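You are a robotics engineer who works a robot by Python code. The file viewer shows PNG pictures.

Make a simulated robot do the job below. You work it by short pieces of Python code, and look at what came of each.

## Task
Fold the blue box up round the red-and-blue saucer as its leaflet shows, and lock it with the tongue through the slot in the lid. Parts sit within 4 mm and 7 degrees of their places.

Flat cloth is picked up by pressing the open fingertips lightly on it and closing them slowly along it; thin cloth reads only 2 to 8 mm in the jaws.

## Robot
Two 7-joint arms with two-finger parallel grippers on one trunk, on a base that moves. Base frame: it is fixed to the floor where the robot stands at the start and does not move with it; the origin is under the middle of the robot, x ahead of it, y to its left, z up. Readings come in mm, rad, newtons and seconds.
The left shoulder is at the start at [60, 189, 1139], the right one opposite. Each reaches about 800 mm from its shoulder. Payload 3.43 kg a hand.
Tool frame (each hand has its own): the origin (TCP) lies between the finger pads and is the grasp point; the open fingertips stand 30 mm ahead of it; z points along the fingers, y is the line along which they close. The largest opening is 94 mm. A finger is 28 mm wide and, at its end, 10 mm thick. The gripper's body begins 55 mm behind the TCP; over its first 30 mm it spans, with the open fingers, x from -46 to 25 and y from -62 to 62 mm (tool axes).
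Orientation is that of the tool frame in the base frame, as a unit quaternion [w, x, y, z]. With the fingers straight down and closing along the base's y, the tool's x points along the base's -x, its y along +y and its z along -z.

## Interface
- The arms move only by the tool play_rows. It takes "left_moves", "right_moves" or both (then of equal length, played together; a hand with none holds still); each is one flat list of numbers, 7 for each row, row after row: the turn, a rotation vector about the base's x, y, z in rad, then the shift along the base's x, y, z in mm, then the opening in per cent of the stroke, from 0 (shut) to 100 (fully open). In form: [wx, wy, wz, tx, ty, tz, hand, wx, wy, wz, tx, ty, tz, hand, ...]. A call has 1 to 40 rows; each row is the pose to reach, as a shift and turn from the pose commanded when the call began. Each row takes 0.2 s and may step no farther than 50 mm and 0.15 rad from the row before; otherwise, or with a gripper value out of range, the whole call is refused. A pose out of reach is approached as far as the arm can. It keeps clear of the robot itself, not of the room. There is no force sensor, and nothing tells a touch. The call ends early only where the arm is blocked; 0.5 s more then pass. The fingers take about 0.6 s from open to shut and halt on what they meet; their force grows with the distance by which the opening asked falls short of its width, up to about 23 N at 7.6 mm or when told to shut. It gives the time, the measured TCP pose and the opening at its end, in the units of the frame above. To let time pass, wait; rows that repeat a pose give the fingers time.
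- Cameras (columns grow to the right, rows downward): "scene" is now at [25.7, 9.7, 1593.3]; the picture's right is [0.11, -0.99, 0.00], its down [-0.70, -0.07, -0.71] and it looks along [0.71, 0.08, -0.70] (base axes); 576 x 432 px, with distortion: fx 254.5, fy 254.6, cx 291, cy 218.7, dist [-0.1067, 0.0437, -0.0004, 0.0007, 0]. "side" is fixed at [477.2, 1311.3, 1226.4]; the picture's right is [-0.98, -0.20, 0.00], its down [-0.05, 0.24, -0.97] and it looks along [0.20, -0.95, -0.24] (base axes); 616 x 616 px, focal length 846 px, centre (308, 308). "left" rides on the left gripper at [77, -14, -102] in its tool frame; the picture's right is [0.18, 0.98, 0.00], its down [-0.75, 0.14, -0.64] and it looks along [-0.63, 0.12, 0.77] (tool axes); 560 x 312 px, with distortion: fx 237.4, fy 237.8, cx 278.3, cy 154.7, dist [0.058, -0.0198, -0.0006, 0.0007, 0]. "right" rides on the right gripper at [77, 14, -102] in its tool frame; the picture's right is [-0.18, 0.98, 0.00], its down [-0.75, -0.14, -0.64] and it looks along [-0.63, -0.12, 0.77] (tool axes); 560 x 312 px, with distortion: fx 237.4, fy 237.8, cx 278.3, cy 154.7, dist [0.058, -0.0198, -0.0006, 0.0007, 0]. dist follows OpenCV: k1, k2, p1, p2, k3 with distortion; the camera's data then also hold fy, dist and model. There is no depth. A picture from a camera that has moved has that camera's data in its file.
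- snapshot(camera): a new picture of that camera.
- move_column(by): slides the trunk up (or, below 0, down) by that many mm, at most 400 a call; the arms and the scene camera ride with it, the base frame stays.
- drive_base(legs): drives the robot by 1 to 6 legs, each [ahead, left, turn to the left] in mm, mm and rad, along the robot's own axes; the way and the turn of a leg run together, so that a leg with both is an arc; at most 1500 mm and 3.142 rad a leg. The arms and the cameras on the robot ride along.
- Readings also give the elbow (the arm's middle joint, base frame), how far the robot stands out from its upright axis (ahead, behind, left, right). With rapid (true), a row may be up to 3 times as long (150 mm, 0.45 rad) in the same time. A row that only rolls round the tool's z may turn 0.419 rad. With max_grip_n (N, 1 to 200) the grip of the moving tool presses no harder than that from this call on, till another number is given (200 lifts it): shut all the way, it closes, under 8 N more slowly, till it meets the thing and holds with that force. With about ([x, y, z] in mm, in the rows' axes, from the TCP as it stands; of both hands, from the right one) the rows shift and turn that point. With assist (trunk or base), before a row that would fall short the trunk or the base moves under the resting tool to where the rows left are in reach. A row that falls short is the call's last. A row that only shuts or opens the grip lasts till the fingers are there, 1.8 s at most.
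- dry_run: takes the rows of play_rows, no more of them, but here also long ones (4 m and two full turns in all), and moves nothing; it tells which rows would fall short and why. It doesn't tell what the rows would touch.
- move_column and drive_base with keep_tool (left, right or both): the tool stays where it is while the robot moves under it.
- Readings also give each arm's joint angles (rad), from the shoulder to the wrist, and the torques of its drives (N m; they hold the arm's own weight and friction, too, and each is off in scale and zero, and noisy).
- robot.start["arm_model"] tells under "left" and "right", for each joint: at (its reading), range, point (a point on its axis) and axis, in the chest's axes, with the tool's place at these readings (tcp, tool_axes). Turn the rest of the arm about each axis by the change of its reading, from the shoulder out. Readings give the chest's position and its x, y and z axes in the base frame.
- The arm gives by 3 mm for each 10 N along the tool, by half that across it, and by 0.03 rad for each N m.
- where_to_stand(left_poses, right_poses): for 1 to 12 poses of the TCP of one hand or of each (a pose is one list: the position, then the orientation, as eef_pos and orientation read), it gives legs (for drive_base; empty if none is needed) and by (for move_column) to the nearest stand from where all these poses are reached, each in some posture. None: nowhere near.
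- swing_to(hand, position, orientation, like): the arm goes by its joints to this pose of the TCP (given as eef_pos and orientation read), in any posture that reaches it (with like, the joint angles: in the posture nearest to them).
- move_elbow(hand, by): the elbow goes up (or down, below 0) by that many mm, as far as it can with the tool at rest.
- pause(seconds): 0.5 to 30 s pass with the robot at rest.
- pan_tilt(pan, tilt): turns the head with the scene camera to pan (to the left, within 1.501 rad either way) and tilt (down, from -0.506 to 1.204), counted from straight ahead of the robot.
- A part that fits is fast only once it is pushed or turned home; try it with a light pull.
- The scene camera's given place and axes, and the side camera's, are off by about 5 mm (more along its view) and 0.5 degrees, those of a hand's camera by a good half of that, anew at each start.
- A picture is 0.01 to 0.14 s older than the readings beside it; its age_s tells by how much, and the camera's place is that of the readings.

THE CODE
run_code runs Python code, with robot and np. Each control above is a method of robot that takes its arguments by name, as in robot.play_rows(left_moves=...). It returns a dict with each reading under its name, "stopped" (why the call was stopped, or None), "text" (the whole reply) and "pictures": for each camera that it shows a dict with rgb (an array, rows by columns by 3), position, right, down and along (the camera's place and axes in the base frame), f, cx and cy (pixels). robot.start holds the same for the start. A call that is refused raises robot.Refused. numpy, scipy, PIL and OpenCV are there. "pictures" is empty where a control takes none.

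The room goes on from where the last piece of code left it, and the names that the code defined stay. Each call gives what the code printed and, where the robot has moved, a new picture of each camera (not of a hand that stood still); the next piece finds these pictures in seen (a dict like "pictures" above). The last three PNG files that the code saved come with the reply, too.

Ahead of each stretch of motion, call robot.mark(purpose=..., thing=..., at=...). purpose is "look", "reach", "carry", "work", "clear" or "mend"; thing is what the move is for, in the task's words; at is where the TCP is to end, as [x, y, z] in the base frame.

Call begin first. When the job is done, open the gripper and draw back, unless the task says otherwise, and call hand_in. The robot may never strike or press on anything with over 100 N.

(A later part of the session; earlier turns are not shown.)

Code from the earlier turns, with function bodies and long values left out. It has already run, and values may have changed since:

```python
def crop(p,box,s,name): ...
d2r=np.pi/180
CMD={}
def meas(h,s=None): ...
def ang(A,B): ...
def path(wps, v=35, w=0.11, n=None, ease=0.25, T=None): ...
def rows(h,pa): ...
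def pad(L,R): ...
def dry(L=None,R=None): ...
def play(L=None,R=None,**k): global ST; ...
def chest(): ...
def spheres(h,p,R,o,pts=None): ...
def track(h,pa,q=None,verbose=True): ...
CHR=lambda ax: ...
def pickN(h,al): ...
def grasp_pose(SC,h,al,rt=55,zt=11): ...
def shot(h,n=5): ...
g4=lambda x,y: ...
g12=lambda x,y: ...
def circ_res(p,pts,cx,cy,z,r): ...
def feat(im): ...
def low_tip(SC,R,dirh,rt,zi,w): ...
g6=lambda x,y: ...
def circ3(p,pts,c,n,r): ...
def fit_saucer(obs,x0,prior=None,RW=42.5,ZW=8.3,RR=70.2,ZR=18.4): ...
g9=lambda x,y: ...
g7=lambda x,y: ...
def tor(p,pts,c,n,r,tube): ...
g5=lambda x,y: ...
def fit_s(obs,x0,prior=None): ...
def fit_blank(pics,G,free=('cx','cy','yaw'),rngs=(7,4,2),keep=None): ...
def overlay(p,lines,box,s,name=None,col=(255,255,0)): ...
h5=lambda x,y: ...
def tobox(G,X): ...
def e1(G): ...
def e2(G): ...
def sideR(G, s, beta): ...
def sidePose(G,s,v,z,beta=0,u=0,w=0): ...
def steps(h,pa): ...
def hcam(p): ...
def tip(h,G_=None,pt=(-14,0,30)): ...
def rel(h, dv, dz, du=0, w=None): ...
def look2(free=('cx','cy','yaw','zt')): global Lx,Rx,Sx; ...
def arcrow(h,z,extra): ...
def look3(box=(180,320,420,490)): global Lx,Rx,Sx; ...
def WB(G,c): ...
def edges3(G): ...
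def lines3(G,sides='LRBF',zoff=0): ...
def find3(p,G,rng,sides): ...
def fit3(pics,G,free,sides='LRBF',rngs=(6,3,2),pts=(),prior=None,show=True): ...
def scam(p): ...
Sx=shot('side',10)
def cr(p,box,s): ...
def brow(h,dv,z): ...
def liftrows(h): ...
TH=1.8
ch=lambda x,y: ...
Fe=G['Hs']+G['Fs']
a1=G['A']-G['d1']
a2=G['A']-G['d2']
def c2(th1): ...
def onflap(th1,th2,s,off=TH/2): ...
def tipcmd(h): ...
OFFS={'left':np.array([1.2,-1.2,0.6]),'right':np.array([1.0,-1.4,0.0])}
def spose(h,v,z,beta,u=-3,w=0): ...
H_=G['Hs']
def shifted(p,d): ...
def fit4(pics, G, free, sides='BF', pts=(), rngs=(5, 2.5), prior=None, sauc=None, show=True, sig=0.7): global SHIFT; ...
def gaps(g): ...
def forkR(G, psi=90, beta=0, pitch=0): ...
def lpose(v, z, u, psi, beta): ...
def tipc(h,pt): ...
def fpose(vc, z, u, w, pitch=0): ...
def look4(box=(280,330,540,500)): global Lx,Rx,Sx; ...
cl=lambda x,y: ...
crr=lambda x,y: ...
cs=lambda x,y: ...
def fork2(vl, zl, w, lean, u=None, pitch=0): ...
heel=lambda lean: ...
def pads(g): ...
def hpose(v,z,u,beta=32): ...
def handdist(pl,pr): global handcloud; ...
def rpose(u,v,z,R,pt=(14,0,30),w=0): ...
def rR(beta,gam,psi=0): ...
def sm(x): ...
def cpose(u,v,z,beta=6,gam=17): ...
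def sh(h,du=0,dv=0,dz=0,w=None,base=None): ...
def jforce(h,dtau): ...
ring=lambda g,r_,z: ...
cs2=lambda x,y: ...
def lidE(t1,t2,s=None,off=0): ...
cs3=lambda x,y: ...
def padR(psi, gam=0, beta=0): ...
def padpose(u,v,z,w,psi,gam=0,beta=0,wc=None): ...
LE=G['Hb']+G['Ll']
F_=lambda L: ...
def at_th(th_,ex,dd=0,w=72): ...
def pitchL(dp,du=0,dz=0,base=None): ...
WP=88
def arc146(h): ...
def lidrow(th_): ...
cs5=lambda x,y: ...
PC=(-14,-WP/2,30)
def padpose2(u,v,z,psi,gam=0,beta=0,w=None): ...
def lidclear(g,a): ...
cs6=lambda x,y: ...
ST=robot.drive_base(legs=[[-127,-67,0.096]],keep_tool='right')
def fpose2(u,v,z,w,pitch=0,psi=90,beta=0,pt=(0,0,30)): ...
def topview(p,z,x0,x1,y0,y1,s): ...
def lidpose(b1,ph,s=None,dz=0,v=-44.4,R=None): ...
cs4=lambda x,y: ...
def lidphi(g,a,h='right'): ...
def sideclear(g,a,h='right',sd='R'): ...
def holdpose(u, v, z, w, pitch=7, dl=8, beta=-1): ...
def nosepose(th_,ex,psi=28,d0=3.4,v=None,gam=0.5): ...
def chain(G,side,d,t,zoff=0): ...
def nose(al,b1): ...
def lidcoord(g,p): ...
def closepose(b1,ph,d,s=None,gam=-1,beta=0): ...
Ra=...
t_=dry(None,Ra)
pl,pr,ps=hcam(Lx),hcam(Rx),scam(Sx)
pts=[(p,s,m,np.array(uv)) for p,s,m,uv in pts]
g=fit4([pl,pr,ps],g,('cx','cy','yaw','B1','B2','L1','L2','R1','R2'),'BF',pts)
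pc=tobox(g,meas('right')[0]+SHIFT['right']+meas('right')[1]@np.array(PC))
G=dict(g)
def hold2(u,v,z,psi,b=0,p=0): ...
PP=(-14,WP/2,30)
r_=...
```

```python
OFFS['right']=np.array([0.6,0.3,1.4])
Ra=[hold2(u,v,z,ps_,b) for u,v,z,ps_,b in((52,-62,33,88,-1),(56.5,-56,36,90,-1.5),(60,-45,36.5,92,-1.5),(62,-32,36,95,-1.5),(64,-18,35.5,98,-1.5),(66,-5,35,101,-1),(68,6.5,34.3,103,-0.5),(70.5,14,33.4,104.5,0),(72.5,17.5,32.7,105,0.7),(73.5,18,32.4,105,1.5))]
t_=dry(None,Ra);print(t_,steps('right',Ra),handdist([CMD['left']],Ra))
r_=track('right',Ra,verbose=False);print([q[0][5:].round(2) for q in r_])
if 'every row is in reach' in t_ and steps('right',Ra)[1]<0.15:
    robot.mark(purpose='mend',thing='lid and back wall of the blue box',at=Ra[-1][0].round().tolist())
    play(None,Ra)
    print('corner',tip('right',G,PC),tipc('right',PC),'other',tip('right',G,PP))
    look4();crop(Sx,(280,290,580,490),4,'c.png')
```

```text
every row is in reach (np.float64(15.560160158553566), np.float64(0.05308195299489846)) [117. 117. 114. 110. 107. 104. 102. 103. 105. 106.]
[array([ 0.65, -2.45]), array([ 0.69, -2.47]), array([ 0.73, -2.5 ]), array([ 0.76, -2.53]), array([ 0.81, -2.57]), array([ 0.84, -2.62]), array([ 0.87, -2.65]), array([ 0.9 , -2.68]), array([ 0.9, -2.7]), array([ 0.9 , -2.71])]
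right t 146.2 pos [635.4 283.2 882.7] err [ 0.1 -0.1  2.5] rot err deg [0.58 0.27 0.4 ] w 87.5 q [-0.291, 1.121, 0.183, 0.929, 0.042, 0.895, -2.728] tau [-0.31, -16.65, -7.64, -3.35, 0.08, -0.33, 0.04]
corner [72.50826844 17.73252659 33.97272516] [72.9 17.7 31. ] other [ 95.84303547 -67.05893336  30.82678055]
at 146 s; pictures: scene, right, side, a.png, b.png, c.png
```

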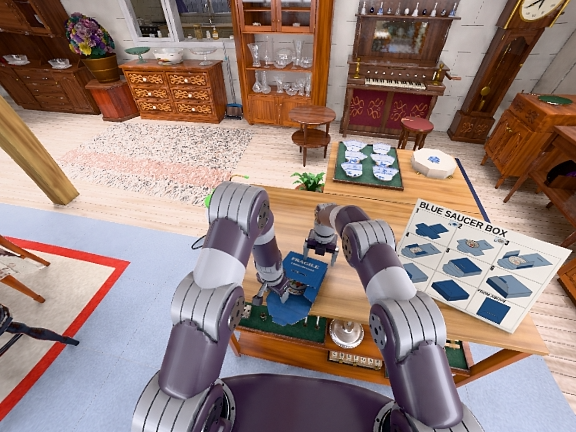

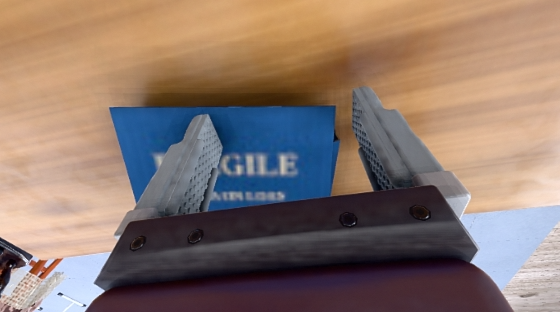

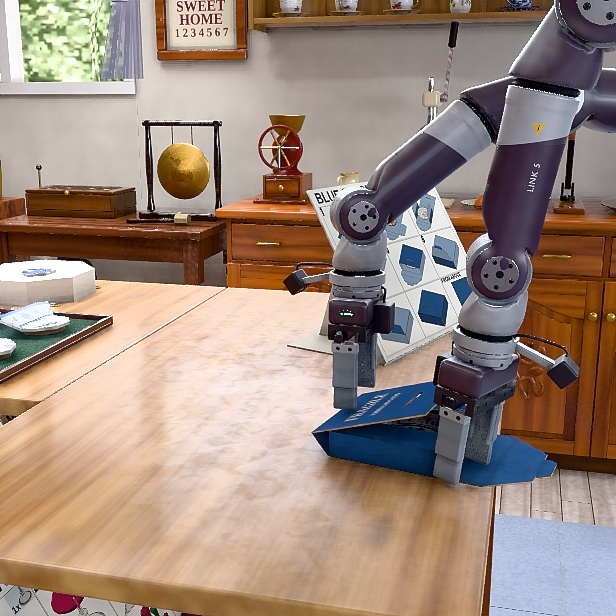

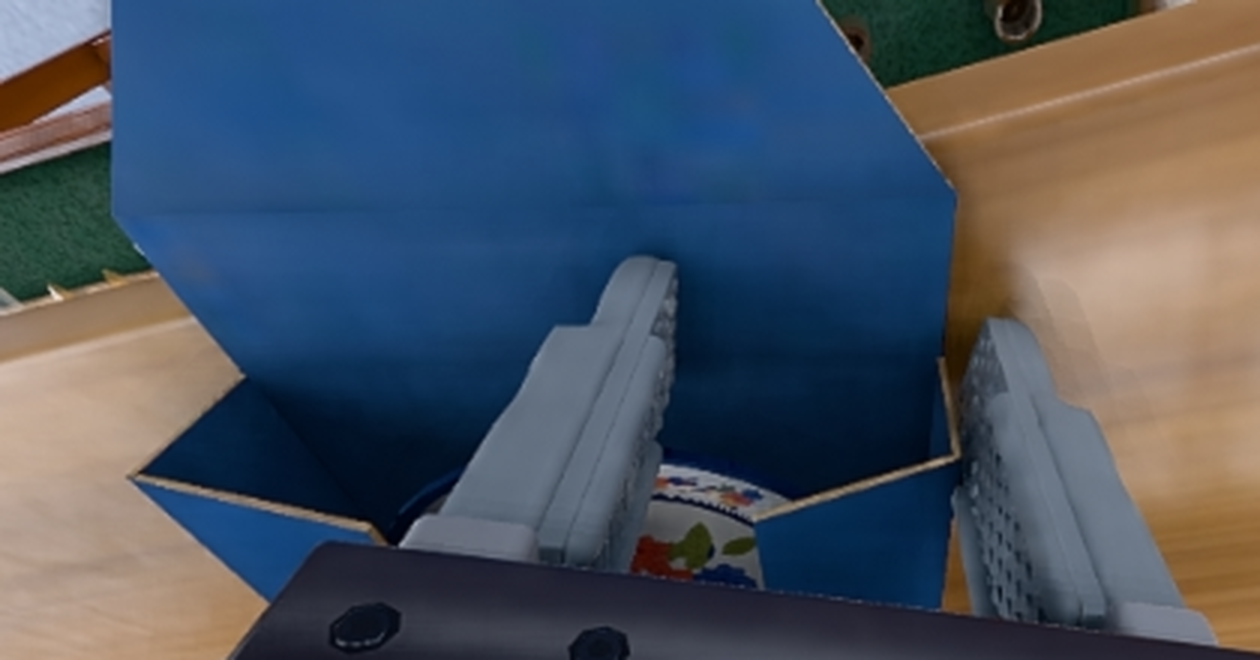

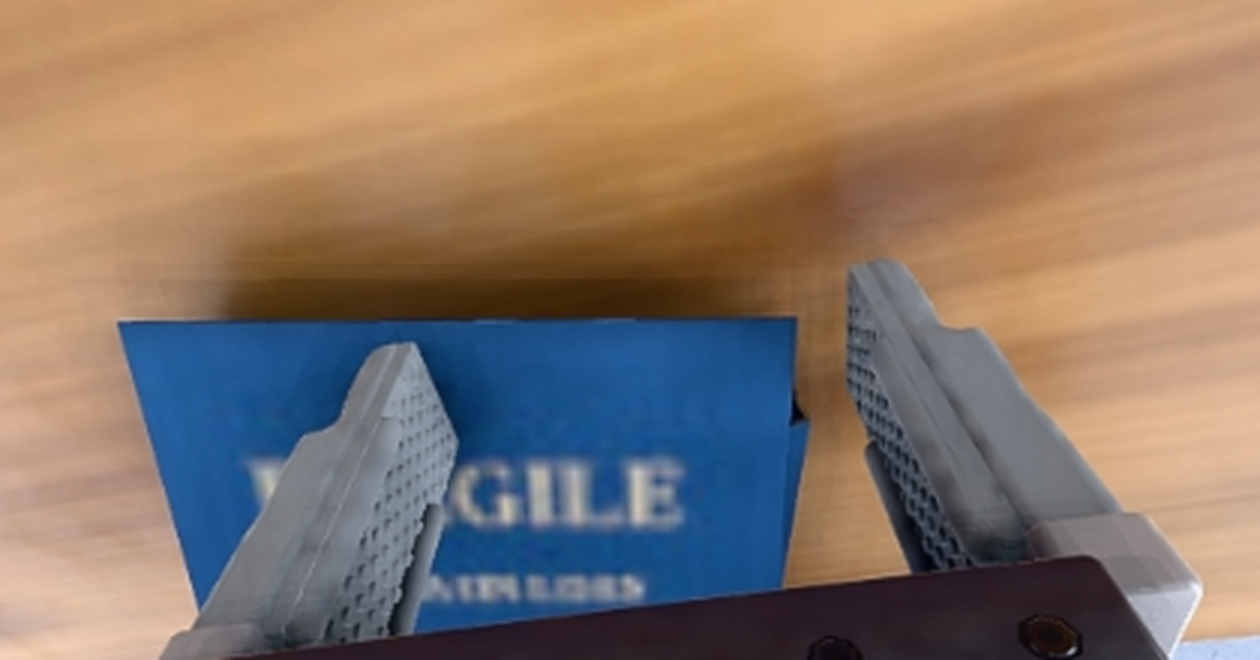

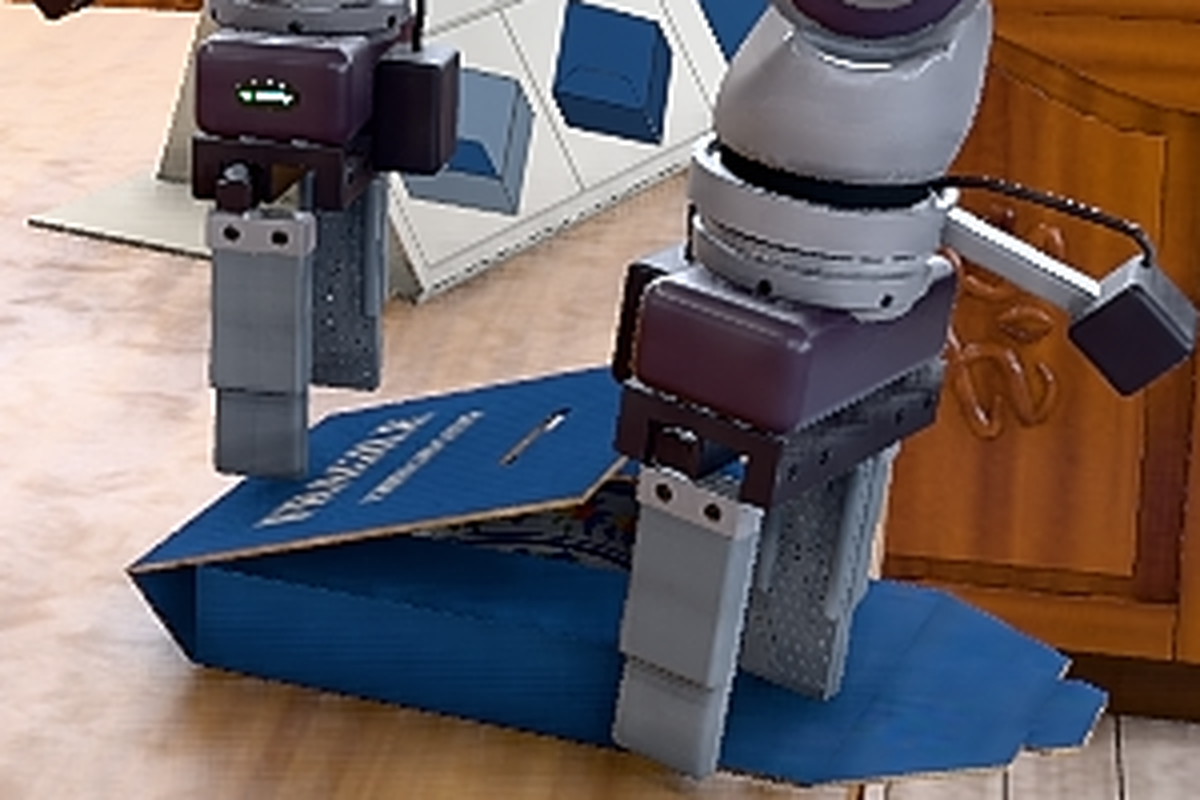

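```python
pl,pr,ps=hcam(Lx),hcam(Rx),scam(Sx)
pts=[(ps,'B',(G['Hb'],G['Wb']),cs4(129,571)),(ps,'B',(LE,G['Wb']),cs4(583,502)),(ps,'B',(0.01,G['Wb']),cs4(194,659)),
     (pr,'R',(H_,a1),crr(810,423)),(pr,'B',(G['Hb'],-G['Wb']),crr(797,318)),(pr,'B',(G['Hb'],G['Wb']),crr(118,323)),
     (pl,'R',(H_,-a1),cl(131,476)),(pl,'R',(Fe,-a2),cl(371,526)),(pl,'L',(H_,-a1),cl(955,457)),(pl,'L',(Fe,-a2),cl(756,519)),
     (pl,'F',(G['Hf'],-G['Wf']),cl(112,214)),(pl,'F',(G['Hf'],G['Wf']),cl(956,193))]
pts=[(p,s,m,np.array(uv)) for p,s,m,uv in pts]
g=dict(G,B1=46,B2=113,R1=72,R2=95,L2=90,yaw=G['yaw']+0.12,cx=G['cx']+6,cy=G['cy']+9)
g=fit4([pl,pr,ps],g,('cx','cy','yaw','B1','B2','L1','L2','R1','R2'),'BF',pts,rngs=(6,4,2.5))
for s in 'LR': print(s,np.round(chain(g,s,H_,a1),1),np.round(chain(g,s,Fe,a2),1))
G=dict(g)
pc=tobox(g,meas('right')[0]+SHIFT['right']+meas('right')[1]@np.array(PC))
print(np.round(chain(g,'B',g['Hb'],0),1),lidE(g['B1'],g['B2']),tipc('right',PC),tip('right',g,PC),pc,lidcoord(g,pc),'PP',tip('right',g,PP))
xa=meas('right')[1][:,0];print('psi',np.degrees(np.arctan2(xa@e1(G),-xa@e2(G))))
for nm,pt in dict(Rfront=(14,-29.5,30),Rback=(-14,-29.5,30),Lback28=(-14,29.5,4),Rback33=(-14,-29.5,0),Rbackout=(-14,-38,0),Lfront=(14,29.5,0)).items(): print(nm,tip('left',G,pt).round(1))
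overlay(ps,lines3(g),(280,290,580,490),4,'c.png')
overlay(shifted(pr,SHIFT['right']),lines3(g),(80,60,380,220),4,'b.png')
```

```text
cx=557.4±0.3 cy=345.2±0.5 yaw=-0.2581±0.002 B1=48.0±0.7 B2=113.7±0.7 L1=88.8±0.8 L2=86.1±1.1 R1=80.3±0.7 R2=94.8±1.1 [20, 30, 64] rms 0.56 shifts [ 0.6  0.1  0.6 -0.3  0.4 -0.2 -0.  -0.1  0.4]
point residuals [(-0.5, -0.2), (-0.5, -0.6), (-0.3, 0.1), (1.5, 0.3), (2.3, 0.8), (0.2, -0.2), (0.4, 0.8), (0.3, 0.2), (1.0, 0.8), (-1.0, 0.0), (0.4, -0.2), (-0.4, -0.2)]
L [73.  75.3 31. ] [61.1 35.5 34.5]
R [ 73.  -79.7  30.6] [ 61.1 -39.9  34. ]
[96.5  0.  24.9] [-42.01183635  70.64623691] [70.35050707  2.03499423 31.        ] [69.96445696  2.10900038 33.97272516] [69.59548954  2.404577   33.79696896] (np.float64(28.4), np.float64(0.0)) PP [ 84.1485575  -84.6833629   30.82678055]
psi 99.29327610445222
Rfront [-98.9  23.9   1. ]
Rback [-71.7  17.9   4.3]
Lback28 [-62.   75.4  31.6]
Rback33 [-75.2  17.8  34. ]
Rbackout [-77.1   9.6  33.8]
Lfront [-89.6  81.5  32.4]
at 146 s; pictures: c.png, b.png
```

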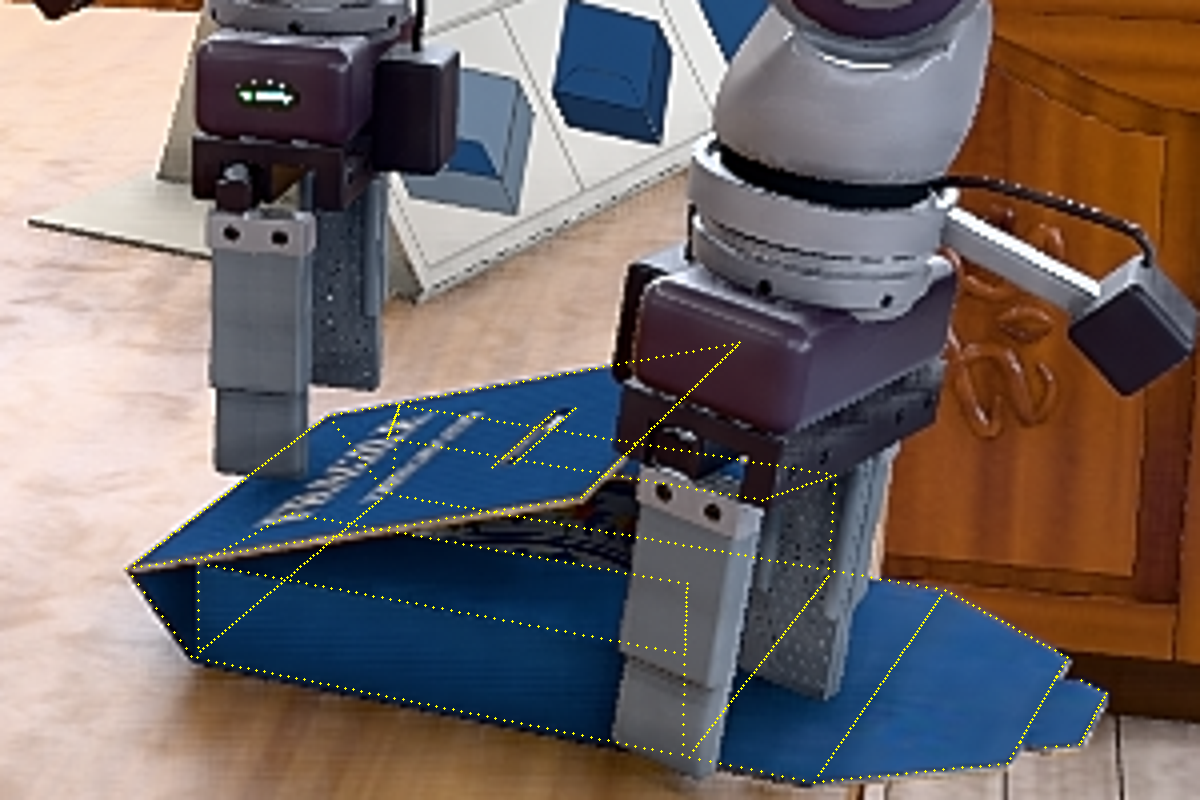

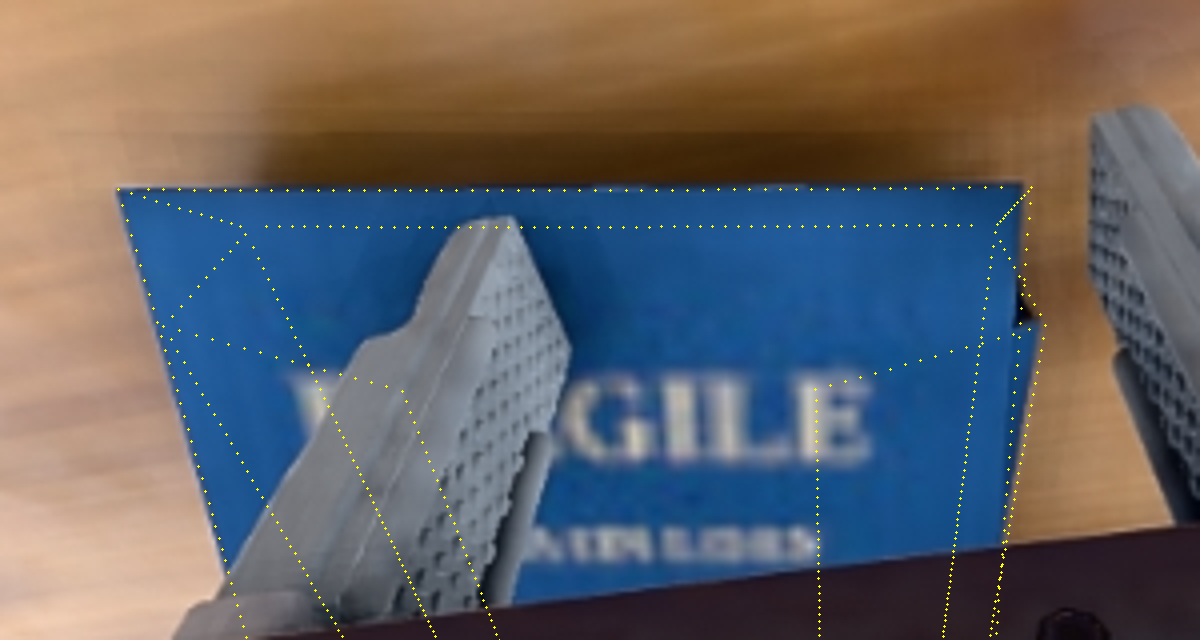

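```python
def ph2(b1,ph,s,d,v,psi,b,p):
    E=lidE(b1,ph-b1,s,TH/2-d);return hold2(E[0],v,E[1],psi,b,p)
for args in[(45,130,13,0,19,100,0,0),(45,130,13,0,19,100,0,-8),(45,130,13,0,19,100,4,-8),(45,130,13,0,19,100,7,-6),(50,142,13,2,19,100,7,-4),(60,152,14,3,19,100,7,-2),(70,163,14,3,19,100,7,0),(90,180,15,5,19,102,4,0),(45,130,13,0,19,100,0,8)]:
    a=ph2(*args);r_=track('right',[a],verbose=False)
    print(args,'PP',tobox(G,a[0]+a[1]@np.array(PP)).round(1),'nose',lidE(args[0],0,0).round(1),'axis',(-a[1][:,2]@e1(G)).round(2),(-a[1][:,2]@e2(G)).round(2),r_[0][0].round(2),round(r_[0][1],1))
```

```text
(45, 130, 13, 0, 19, 100, 0, 0) PP [104.7 -68.   32.9] nose [97.7 23.7] axis 0.0 0.0 [-0.31  1.39 -0.21  0.98 -0.    0.96 -2.7 ] 6.6
(45, 130, 13, 0, 19, 100, 0, -8) PP [104.7 -68.   32.9] nose [97.7 23.7] axis -0.14 -0.02 [-0.34  1.12  0.19  0.91 -0.09  0.79 -2.61] 0.0
(45, 130, 13, 0, 19, 100, 4, -8) PP [104.7 -67.8  26.7] nose [97.7 23.7] axis -0.13 -0.09 [-0.31  1.09  0.22  0.95  0.    0.72 -2.7 ] 0.0
(45, 130, 13, 0, 19, 100, 7, -6) PP [104.6 -67.3  22.1] nose [97.7 23.7] axis -0.08 -0.14 [-0.28  1.11  0.21  0.93  0.1   0.74 -2.79] 0.0
(50, 142, 13, 2, 19, 100, 7, -4) PP [ 99.3 -67.3  20.6] nose [95.7 25.6] axis -0.05 -0.13 [-0.28  1.13  0.2   0.92  0.12  0.79 -2.8 ] 0.0
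(60, 152, 14, 3, 19, 100, 7, -2) PP [ 92.3 -67.3  21.4] nose [91.  28.8] axis -0.01 -0.13 [-0.28  1.14  0.19  0.91  0.13  0.83 -2.81] 0.0
(70, 163, 14, 3, 19, 100, 7, 0) PP [ 86.5 -67.3  21.2] nose [86.  31.2] axis 0.02 -0.12 [-0.28  1.16  0.18  0.89  0.15  0.87 -2.82] 0.0
(90, 180, 15, 5, 19, 102, 4, 0) PP [ 77.6 -67.2  21.5] nose [74.9 33.2] axis 0.01 -0.07 [-0.31  1.14  0.18  0.91  0.08  0.88 -2.78] 0.0
(45, 130, 13, 0, 19, 100, 0, 8) PP [104.7 -68.   32.9] nose [97.7 23.7] axis 0.14 0.02 [-0.29  1.39 -0.22  1.    0.07  0.96 -2.75] 30.5
at 146 s; pictures: none, as the robot has not moved
```

```python
OFFS['right']=np.array([0.0,0.0,1.2])
print(tipc('right',PC),ang(CMD['right'][1],padR(99,-1.5,0))/d2r)
Ra=[hold2(u,v,z,ps_,b,p) for u,v,z,ps_,b,p in((71.5,2.2,35,99,0.5,-1.5),(75.5,2.4,38.5,99.5,-0.7,-3.5),(81.5,3,40,100,-1.2,-6),(87.5,5.5,39.5,100.5,-1.2,-8),(91,11,38.5,101,-0.5,-9),(92,16.5,37.5,101.5,2,-9),(91.5,19,37,102,5,-8.5),(90.5,19.5,36.8,102,7,-8))]
t_=dry(None,Ra);print(t_,steps('right',Ra),handdist([CMD['left']],Ra))
r_=track('right',Ra,verbose=False);print([q[0][5:].round(2) for q in r_]);print([tobox(G,a[0]+a[1]@np.array(PP)).round(1) for a in Ra])
if 'every row is in reach' in t_ and steps('right',Ra)[1]<0.15:
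    robot.mark(purpose='mend',thing='lid and back wall of the blue box',at=Ra[-1][0].round().tolist())
    play(None,Ra)
    print('corner',tip('right',G,PC),tipc('right',PC),'other',tip('right',G,PP))
    look4();crop(Sx,(280,290,580,490),4,'c.png')
```

```text
[70.35050707  2.03499423 31.        ] 0.10545153686766724
every row is in reach (np.float64(6.3234740783891334), np.float64(0.05388069686374631)) [105. 105. 107. 108. 107. 111. 113. 114.]
[array([ 0.88, -2.68]), array([ 0.86, -2.65]), array([ 0.81, -2.63]), array([ 0.78, -2.62]), array([ 0.76, -2.62]), array([ 0.73, -2.68]), array([ 0.71, -2.76]), array([ 0.7 , -2.81])]
[array([ 85.3, -84.7,  33. ]), array([ 90. , -84.4,  38.4]), array([ 96.8, -83.6,  40.6]), array([103.5, -81. ,  40.1]), array([107.8, -75.4,  38.1]), array([109.5, -69.7,  33.2]), array([109.7, -66.7,  28.1]), array([108.7, -65.9,  24.9])]
right t 148.8 pos [656.5 294.3 881.4] err [-0.8  1.3 -0.7] rot err deg [-0.02 -0.1  -0.07] w 87.9 q [-0.288, 1.068, 0.237, 0.977, 0.094, 0.684, -2.815] tau [-0.17, -18.99, -9.3, -3.99, 0.02, 0.02, -0.03]
corner [89.52284684 20.56464681 34.91350743] [90.5 19.5 35.6] other [107.60227878 -64.89028826  24.20891898]
at 149 s; pictures: scene, right, side, a.png, b.png, c.png
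```

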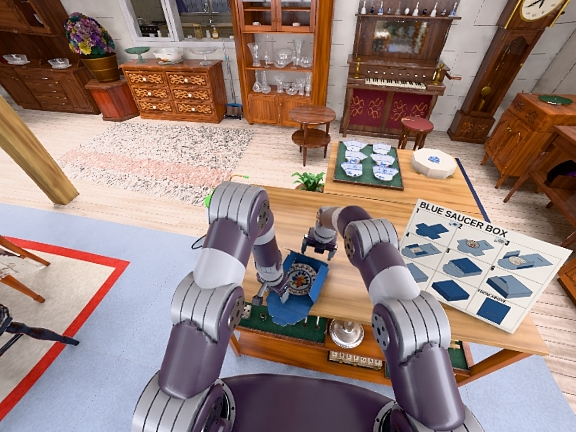

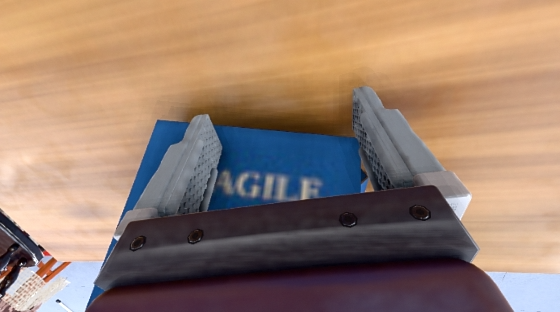

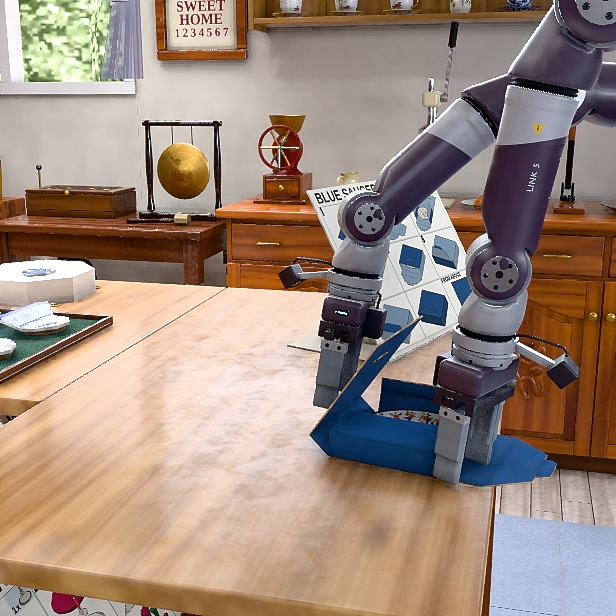

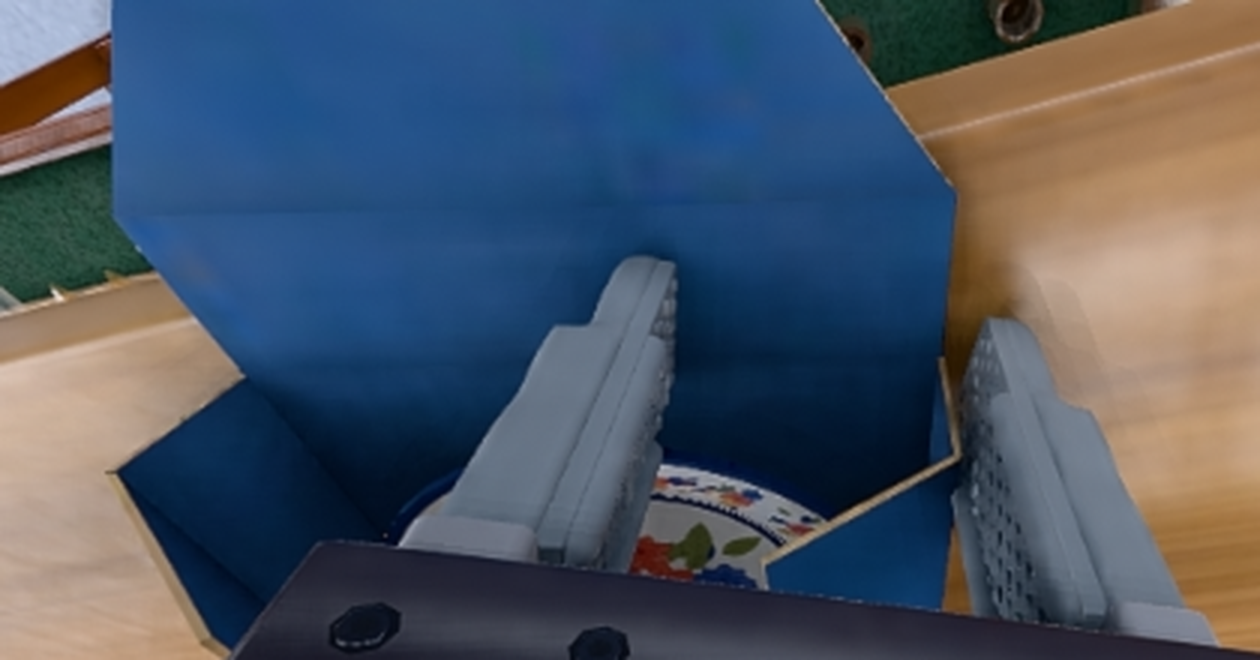

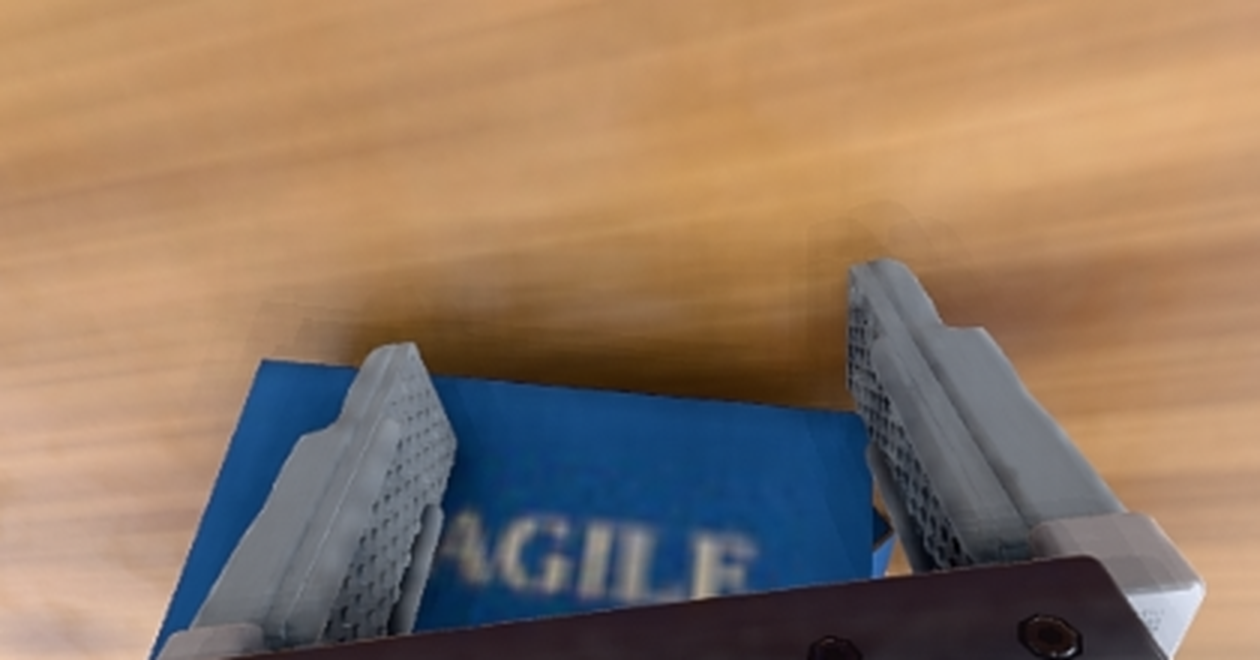

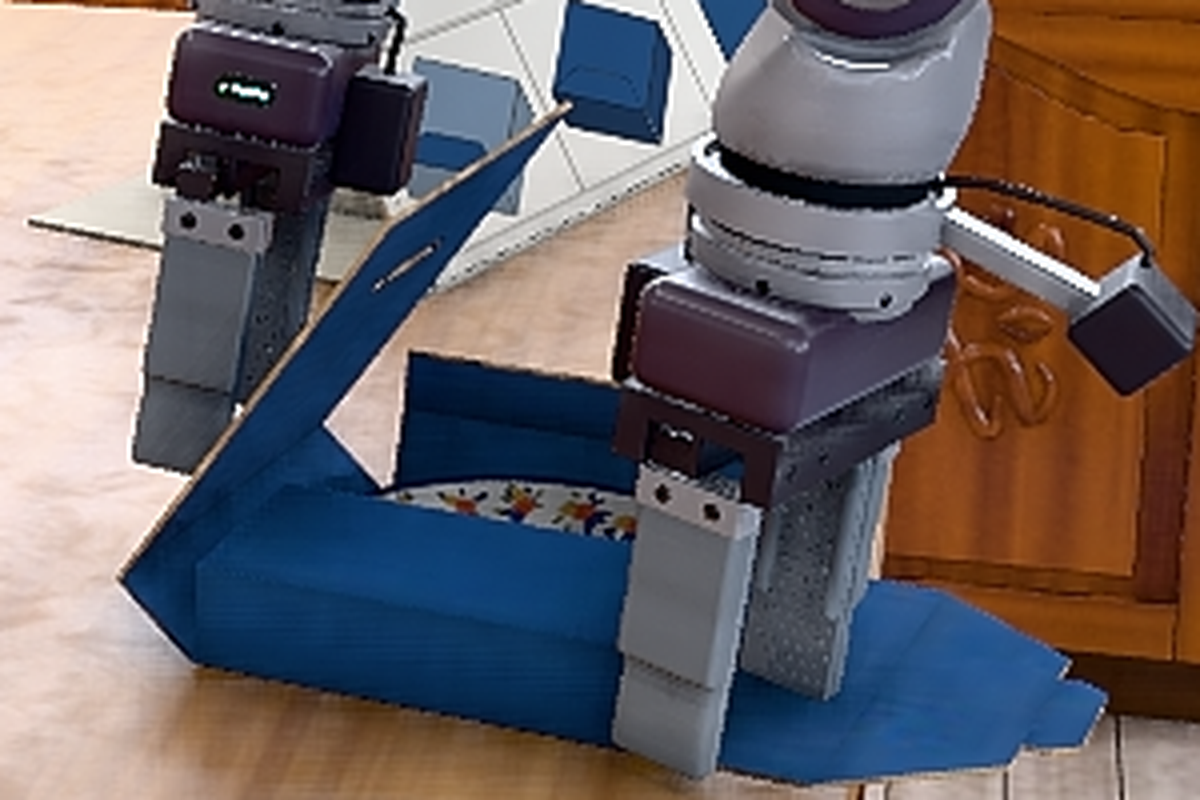

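```python
pl,pr,ps=hcam(Lx),hcam(Rx),scam(Sx)
pts=[(ps,'B',(G['Hb'],G['Wb']),cs4(120,578)),(ps,'B',(LE,G['Wb']),cs4(388,228)),(ps,'B',(LE,-G['Wb']),cs4(569,103)),(ps,'B',(0.01,G['Wb']),cs4(194,659)),(ps,'R',(Fe,a2),cs4(411,351)),(ps,'B',(G['Hb'],-G['Wb']),cs4(324,425)),
     (pr,'B',(G['Hb'],G['Wb']),crr(262,360)),
     (pl,'R',(H_,-a1),cl(112,471)),(pl,'R',(Fe,-a2),cl(207,641)),(pl,'L',(H_,-a1),cl(955,457)),(pl,'L',(Fe,-a2),cl(766,562)),
     (pl,'F',(G['Hf'],-G['Wf']),cl(112,214)),(pl,'F',(G['Hf'],G['Wf']),cl(956,193))]
pts=[(p,s,m,np.array(uv)) for p,s,m,uv in pts]
g=dict(G,B1=40,B2=85,R1=70,R2=62,L2=72)
g=fit4([pl,pr,ps],g,('cx','cy','yaw','B1','B2','L1','L2','R1','R2'),'BF',pts,rngs=(6,4,2.5))
for s in 'LR': print(s,np.round(chain(g,s,H_,a1),1),np.round(chain(g,s,Fe,a2),1))
G=dict(g)
pc=tobox(g,meas('right')[0]+SHIFT['right']+meas('right')[1]@np.array(PC))
print(np.round(chain(g,'B',g['Hb'],0),1),lidE(g['B1'],g['B2']),tipc('right',PC),tip('right',g,PC),pc,lidcoord(g,pc),'PP',tip('right',g,PP))
for nm,pt in dict(Rfront=(14,-29.5,30),Rback=(-14,-29.5,30),Lback28=(-14,29.5,4),Rback33=(-14,-29.5,0),bumpL=(-46,24,-66)).items(): print(nm,tip('left',G,pt).round(1))
```

```text
cx=557.3±0.3 cy=345.2±0.5 yaw=-0.2562±0.002 B1=40.0±0.9 B2=85.3±0.9 L1=88.5±1.0 L2=70.8±1.3 R1=70.5±0.9 R2=62.6±1.1 [17, 15, 94] rms 0.43 shifts [ 0.2 -0.1  0.6 -0.4  0.3 -0.1  0.  -0.   0.4]
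point residuals [(-0.4, 0.2), (1.0, -0.3), (0.7, 0.8), (-0.1, 0.2), (-0.3, -0.0), (-1.2, -0.1), (0.1, 0.2), (-0.1, 0.9), (-0.1, -0.2), (1.3, 0.8), (-1.2, 0.3), (1.0, -0.1), (-0.4, -0.3)]
L [73.  75.4 31. ] [61.1 38.1 45.2]
R [ 73.  -84.7  29.3] [ 61.1 -57.3  58.4]
[99.6  0.  21.7] [ 15.17863034 140.63901649] [90.66594955 19.38941507 35.6       ] [89.69082887 20.45592375 34.91350743] [89.18672609 20.64861471 34.80956906] (np.float64(16.8), np.float64(-0.9)) PP [107.60723152 -65.0333405   24.20891898]
Rfront [-98.6  24.2   1.1]
Rback [-71.5  18.    4.3]
Lback28 [-61.7  75.6  31.6]
Rback33 [-75.   18.1  34.1]
bumpL [-40.1  63.4 104.6]
at 149 s; pictures: none, as the robot has not moved
```

```python
OFFS['right']=np.array([-0.5,0.8,-0.2])
def cl2(b1,ph,s,off,d,psi,b,p):
    E=lidE(b1,ph-b1,s,off-d);return hold2(E[0],20.2,E[1],psi,b,p)
Ra=[cl2(*x) for x in((41,128,16.8,-0.8,0.4,102,7,-8),(43.5,133.5,16.9,-0.6,1.5,102,7,-7.5),(47,140,17,-0.4,2.6,102,7,-7),(52,147,17.2,-0.1,3.3,102,7,-6),(58,154,17.4,0.2,3.4,102,7,-5),(64.5,160.5,17.5,0.4,3.3,102,6.7,-4.3),(71,166.5,17.6,0.6,3.1,102,6.3,-3.6),(77,171.5,17.8,0.7,3.0,102,6,-3),(82.5,176,18,0.8,3.2,102,5.5,-2.5),(86.5,179,18.2,0.9,4.0,102,5,-2),(88.5,180,18.3,0.9,5.0,102,5,-2))]
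p_,R_,w_=CMD['left']
La=[CMD['left']]*6+[(p_+R_[:,1]*1.0,R_,w_+6)]+[(p_+R_[:,1]*3.0,R_,w_+6)]*4
t_=dry(La,Ra);print(t_,steps('right',Ra),handdist(La,Ra));print([tobox(G,a[0]+a[1]@np.array(PP)).round(1) for a in Ra])
if 'every row is in reach' in t_ and steps('right',Ra)[1]<0.15:
    robot.mark(purpose='work',thing='lid and back wall of the blue box',at=Ra[-1][0].round().tolist())
    play(La,Ra)
    print('corner',tip('right',G,PC),tipc('right',PC),'other',tip('right',G,PP))
    look4();crop(Sx,(280,290,580,490),4,'c.png')
```

```text
every row is in reach (np.float64(3.305808237616097), np.float64(0.01745329251994332)) [112. 110. 108. 106. 104. 102.  99.  97.  94.  92.  91.]
[array([106.6, -66. ,  24. ]), array([103.8, -66. ,  23.4]), array([100.6, -66. ,  22.6]), array([ 97.2, -66. ,  22.3]), array([ 93.6, -66. ,  22.5]), array([ 90. , -66.1,  23.1]), array([ 86.4, -66.2,  23.6]), array([ 82.9, -66.2,  23.7]), array([ 79.7, -66.3,  23.5]), array([ 77.4, -66.3,  22.9]), array([ 76.2, -66.3,  21.6])]
left t 151.3 pos [490.7 417.4 855.3] err [ 0.1 -1.5  6.3] rot err deg [-0.37  0.64 -0.21] w 66.2 q [-0.185, 0.99, -0.133, 2.079, 0.162, 0.091, -0.51] tau [0.48, -8.82, -4.77, -2.28, -0.06, -0.6, 0.0]
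right t 151.3 pos [633.1 302.6 886.3] err [ 4.1  0.4 10.1] rot err deg [-1.2  -0.97  0.52] w 87.9 q [-0.323, 1.072, 0.218, 0.976, 0.061, 0.801, -2.773] tau [-1.98, -7.62, -1.44, 1.54, 1.09, 1.4, 0.41]
corner [62.00159619 20.15953935 38.2172149 ] [57.96119894 19.4        29.25506941] other [ 81.15826706 -65.52775922  32.32579536]
at 152 s; pictures: scene, right, left, side, a.png, b.png, c.png
```

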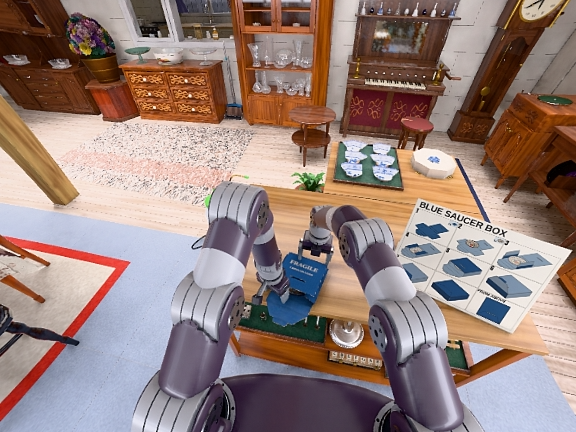

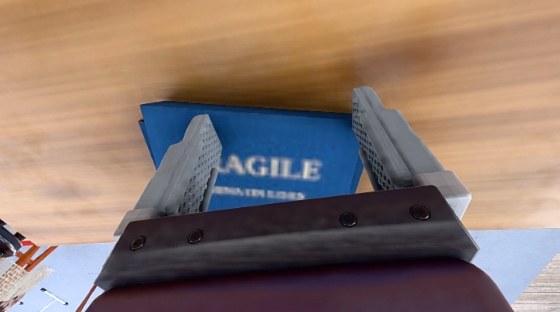

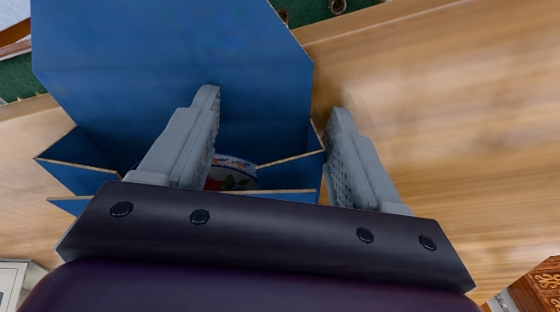

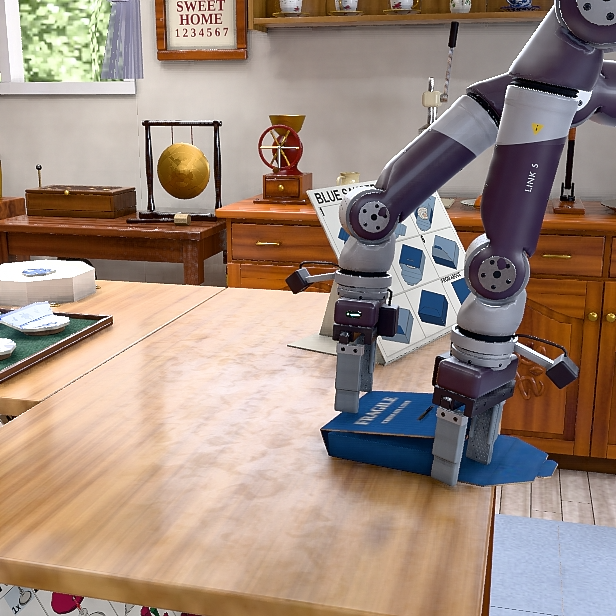

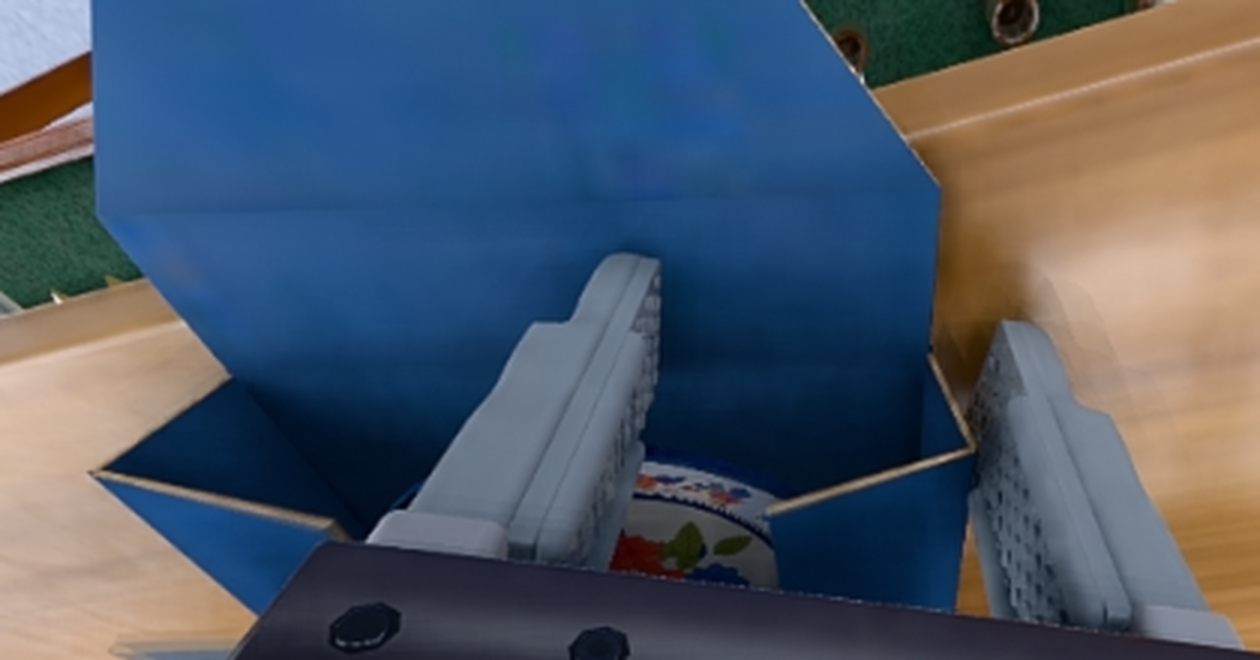

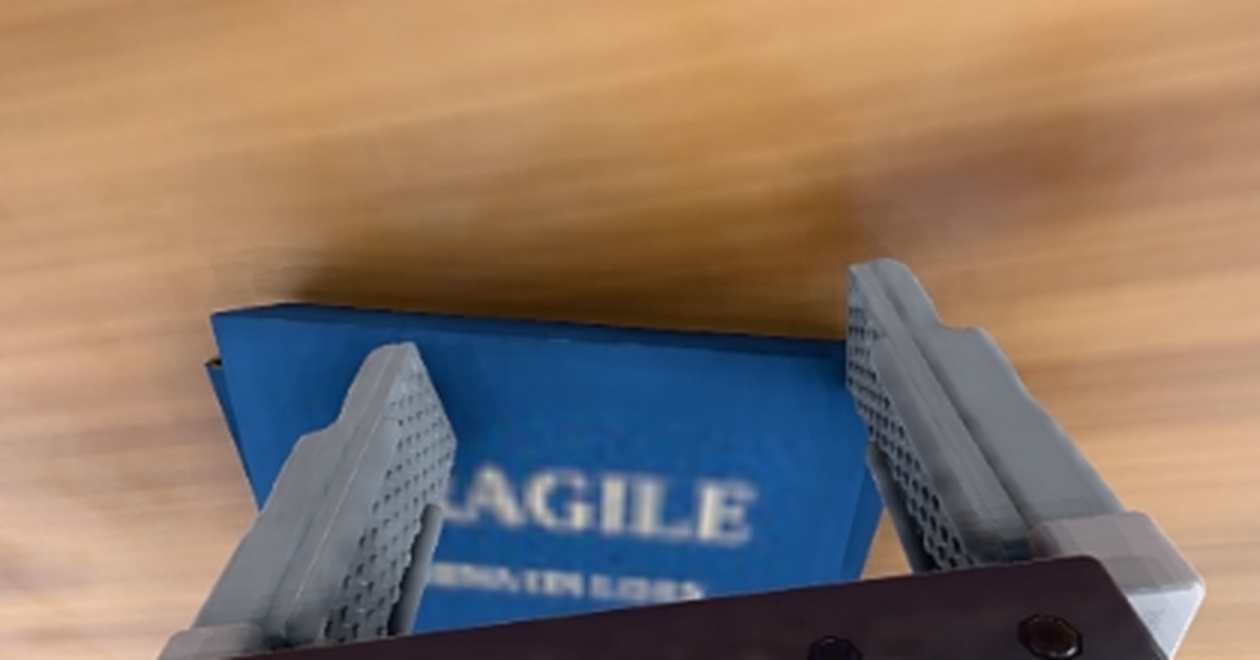

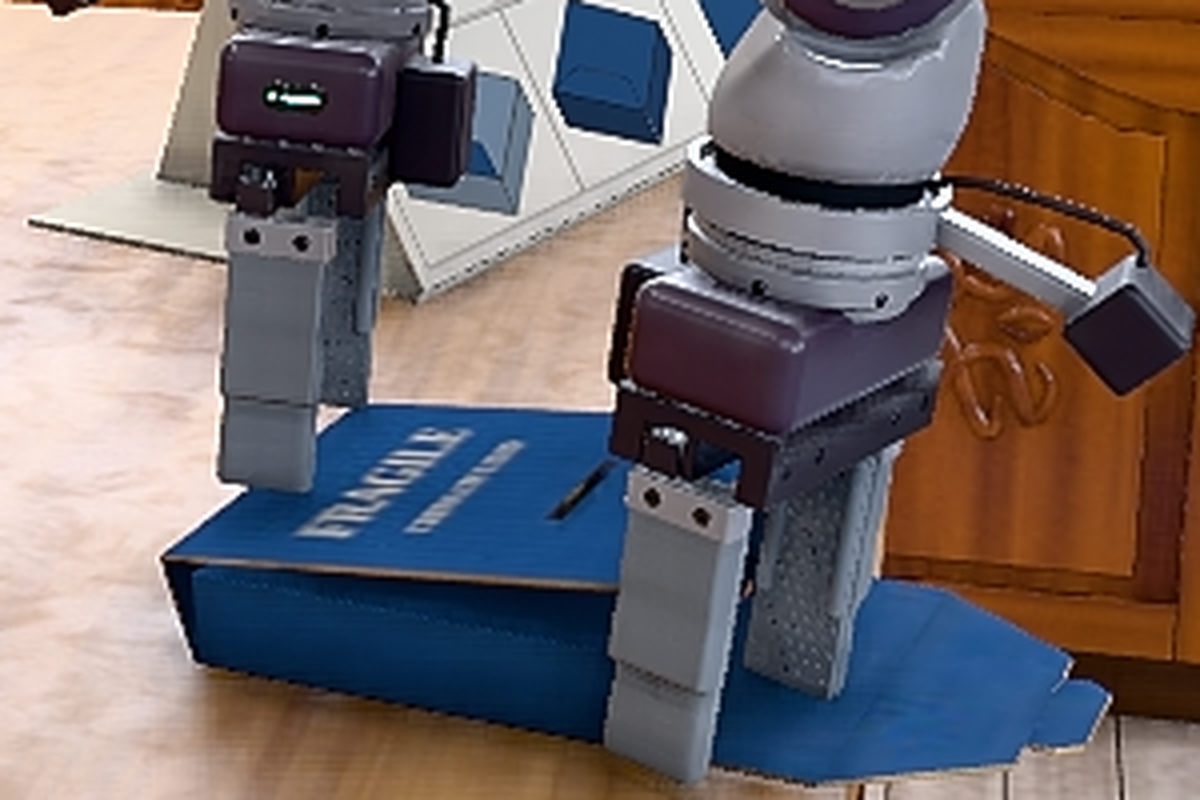

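```python
look4();crop(Sx,(280,290,580,490),4,'c.png')
print(ST['time'],meas('right')[0],meas('left')[0])
```

```text
151.3 [633.1 302.6 886.3] [490.7 417.4 855.3]
at 152 s; pictures: a.png, b.png, c.png
```

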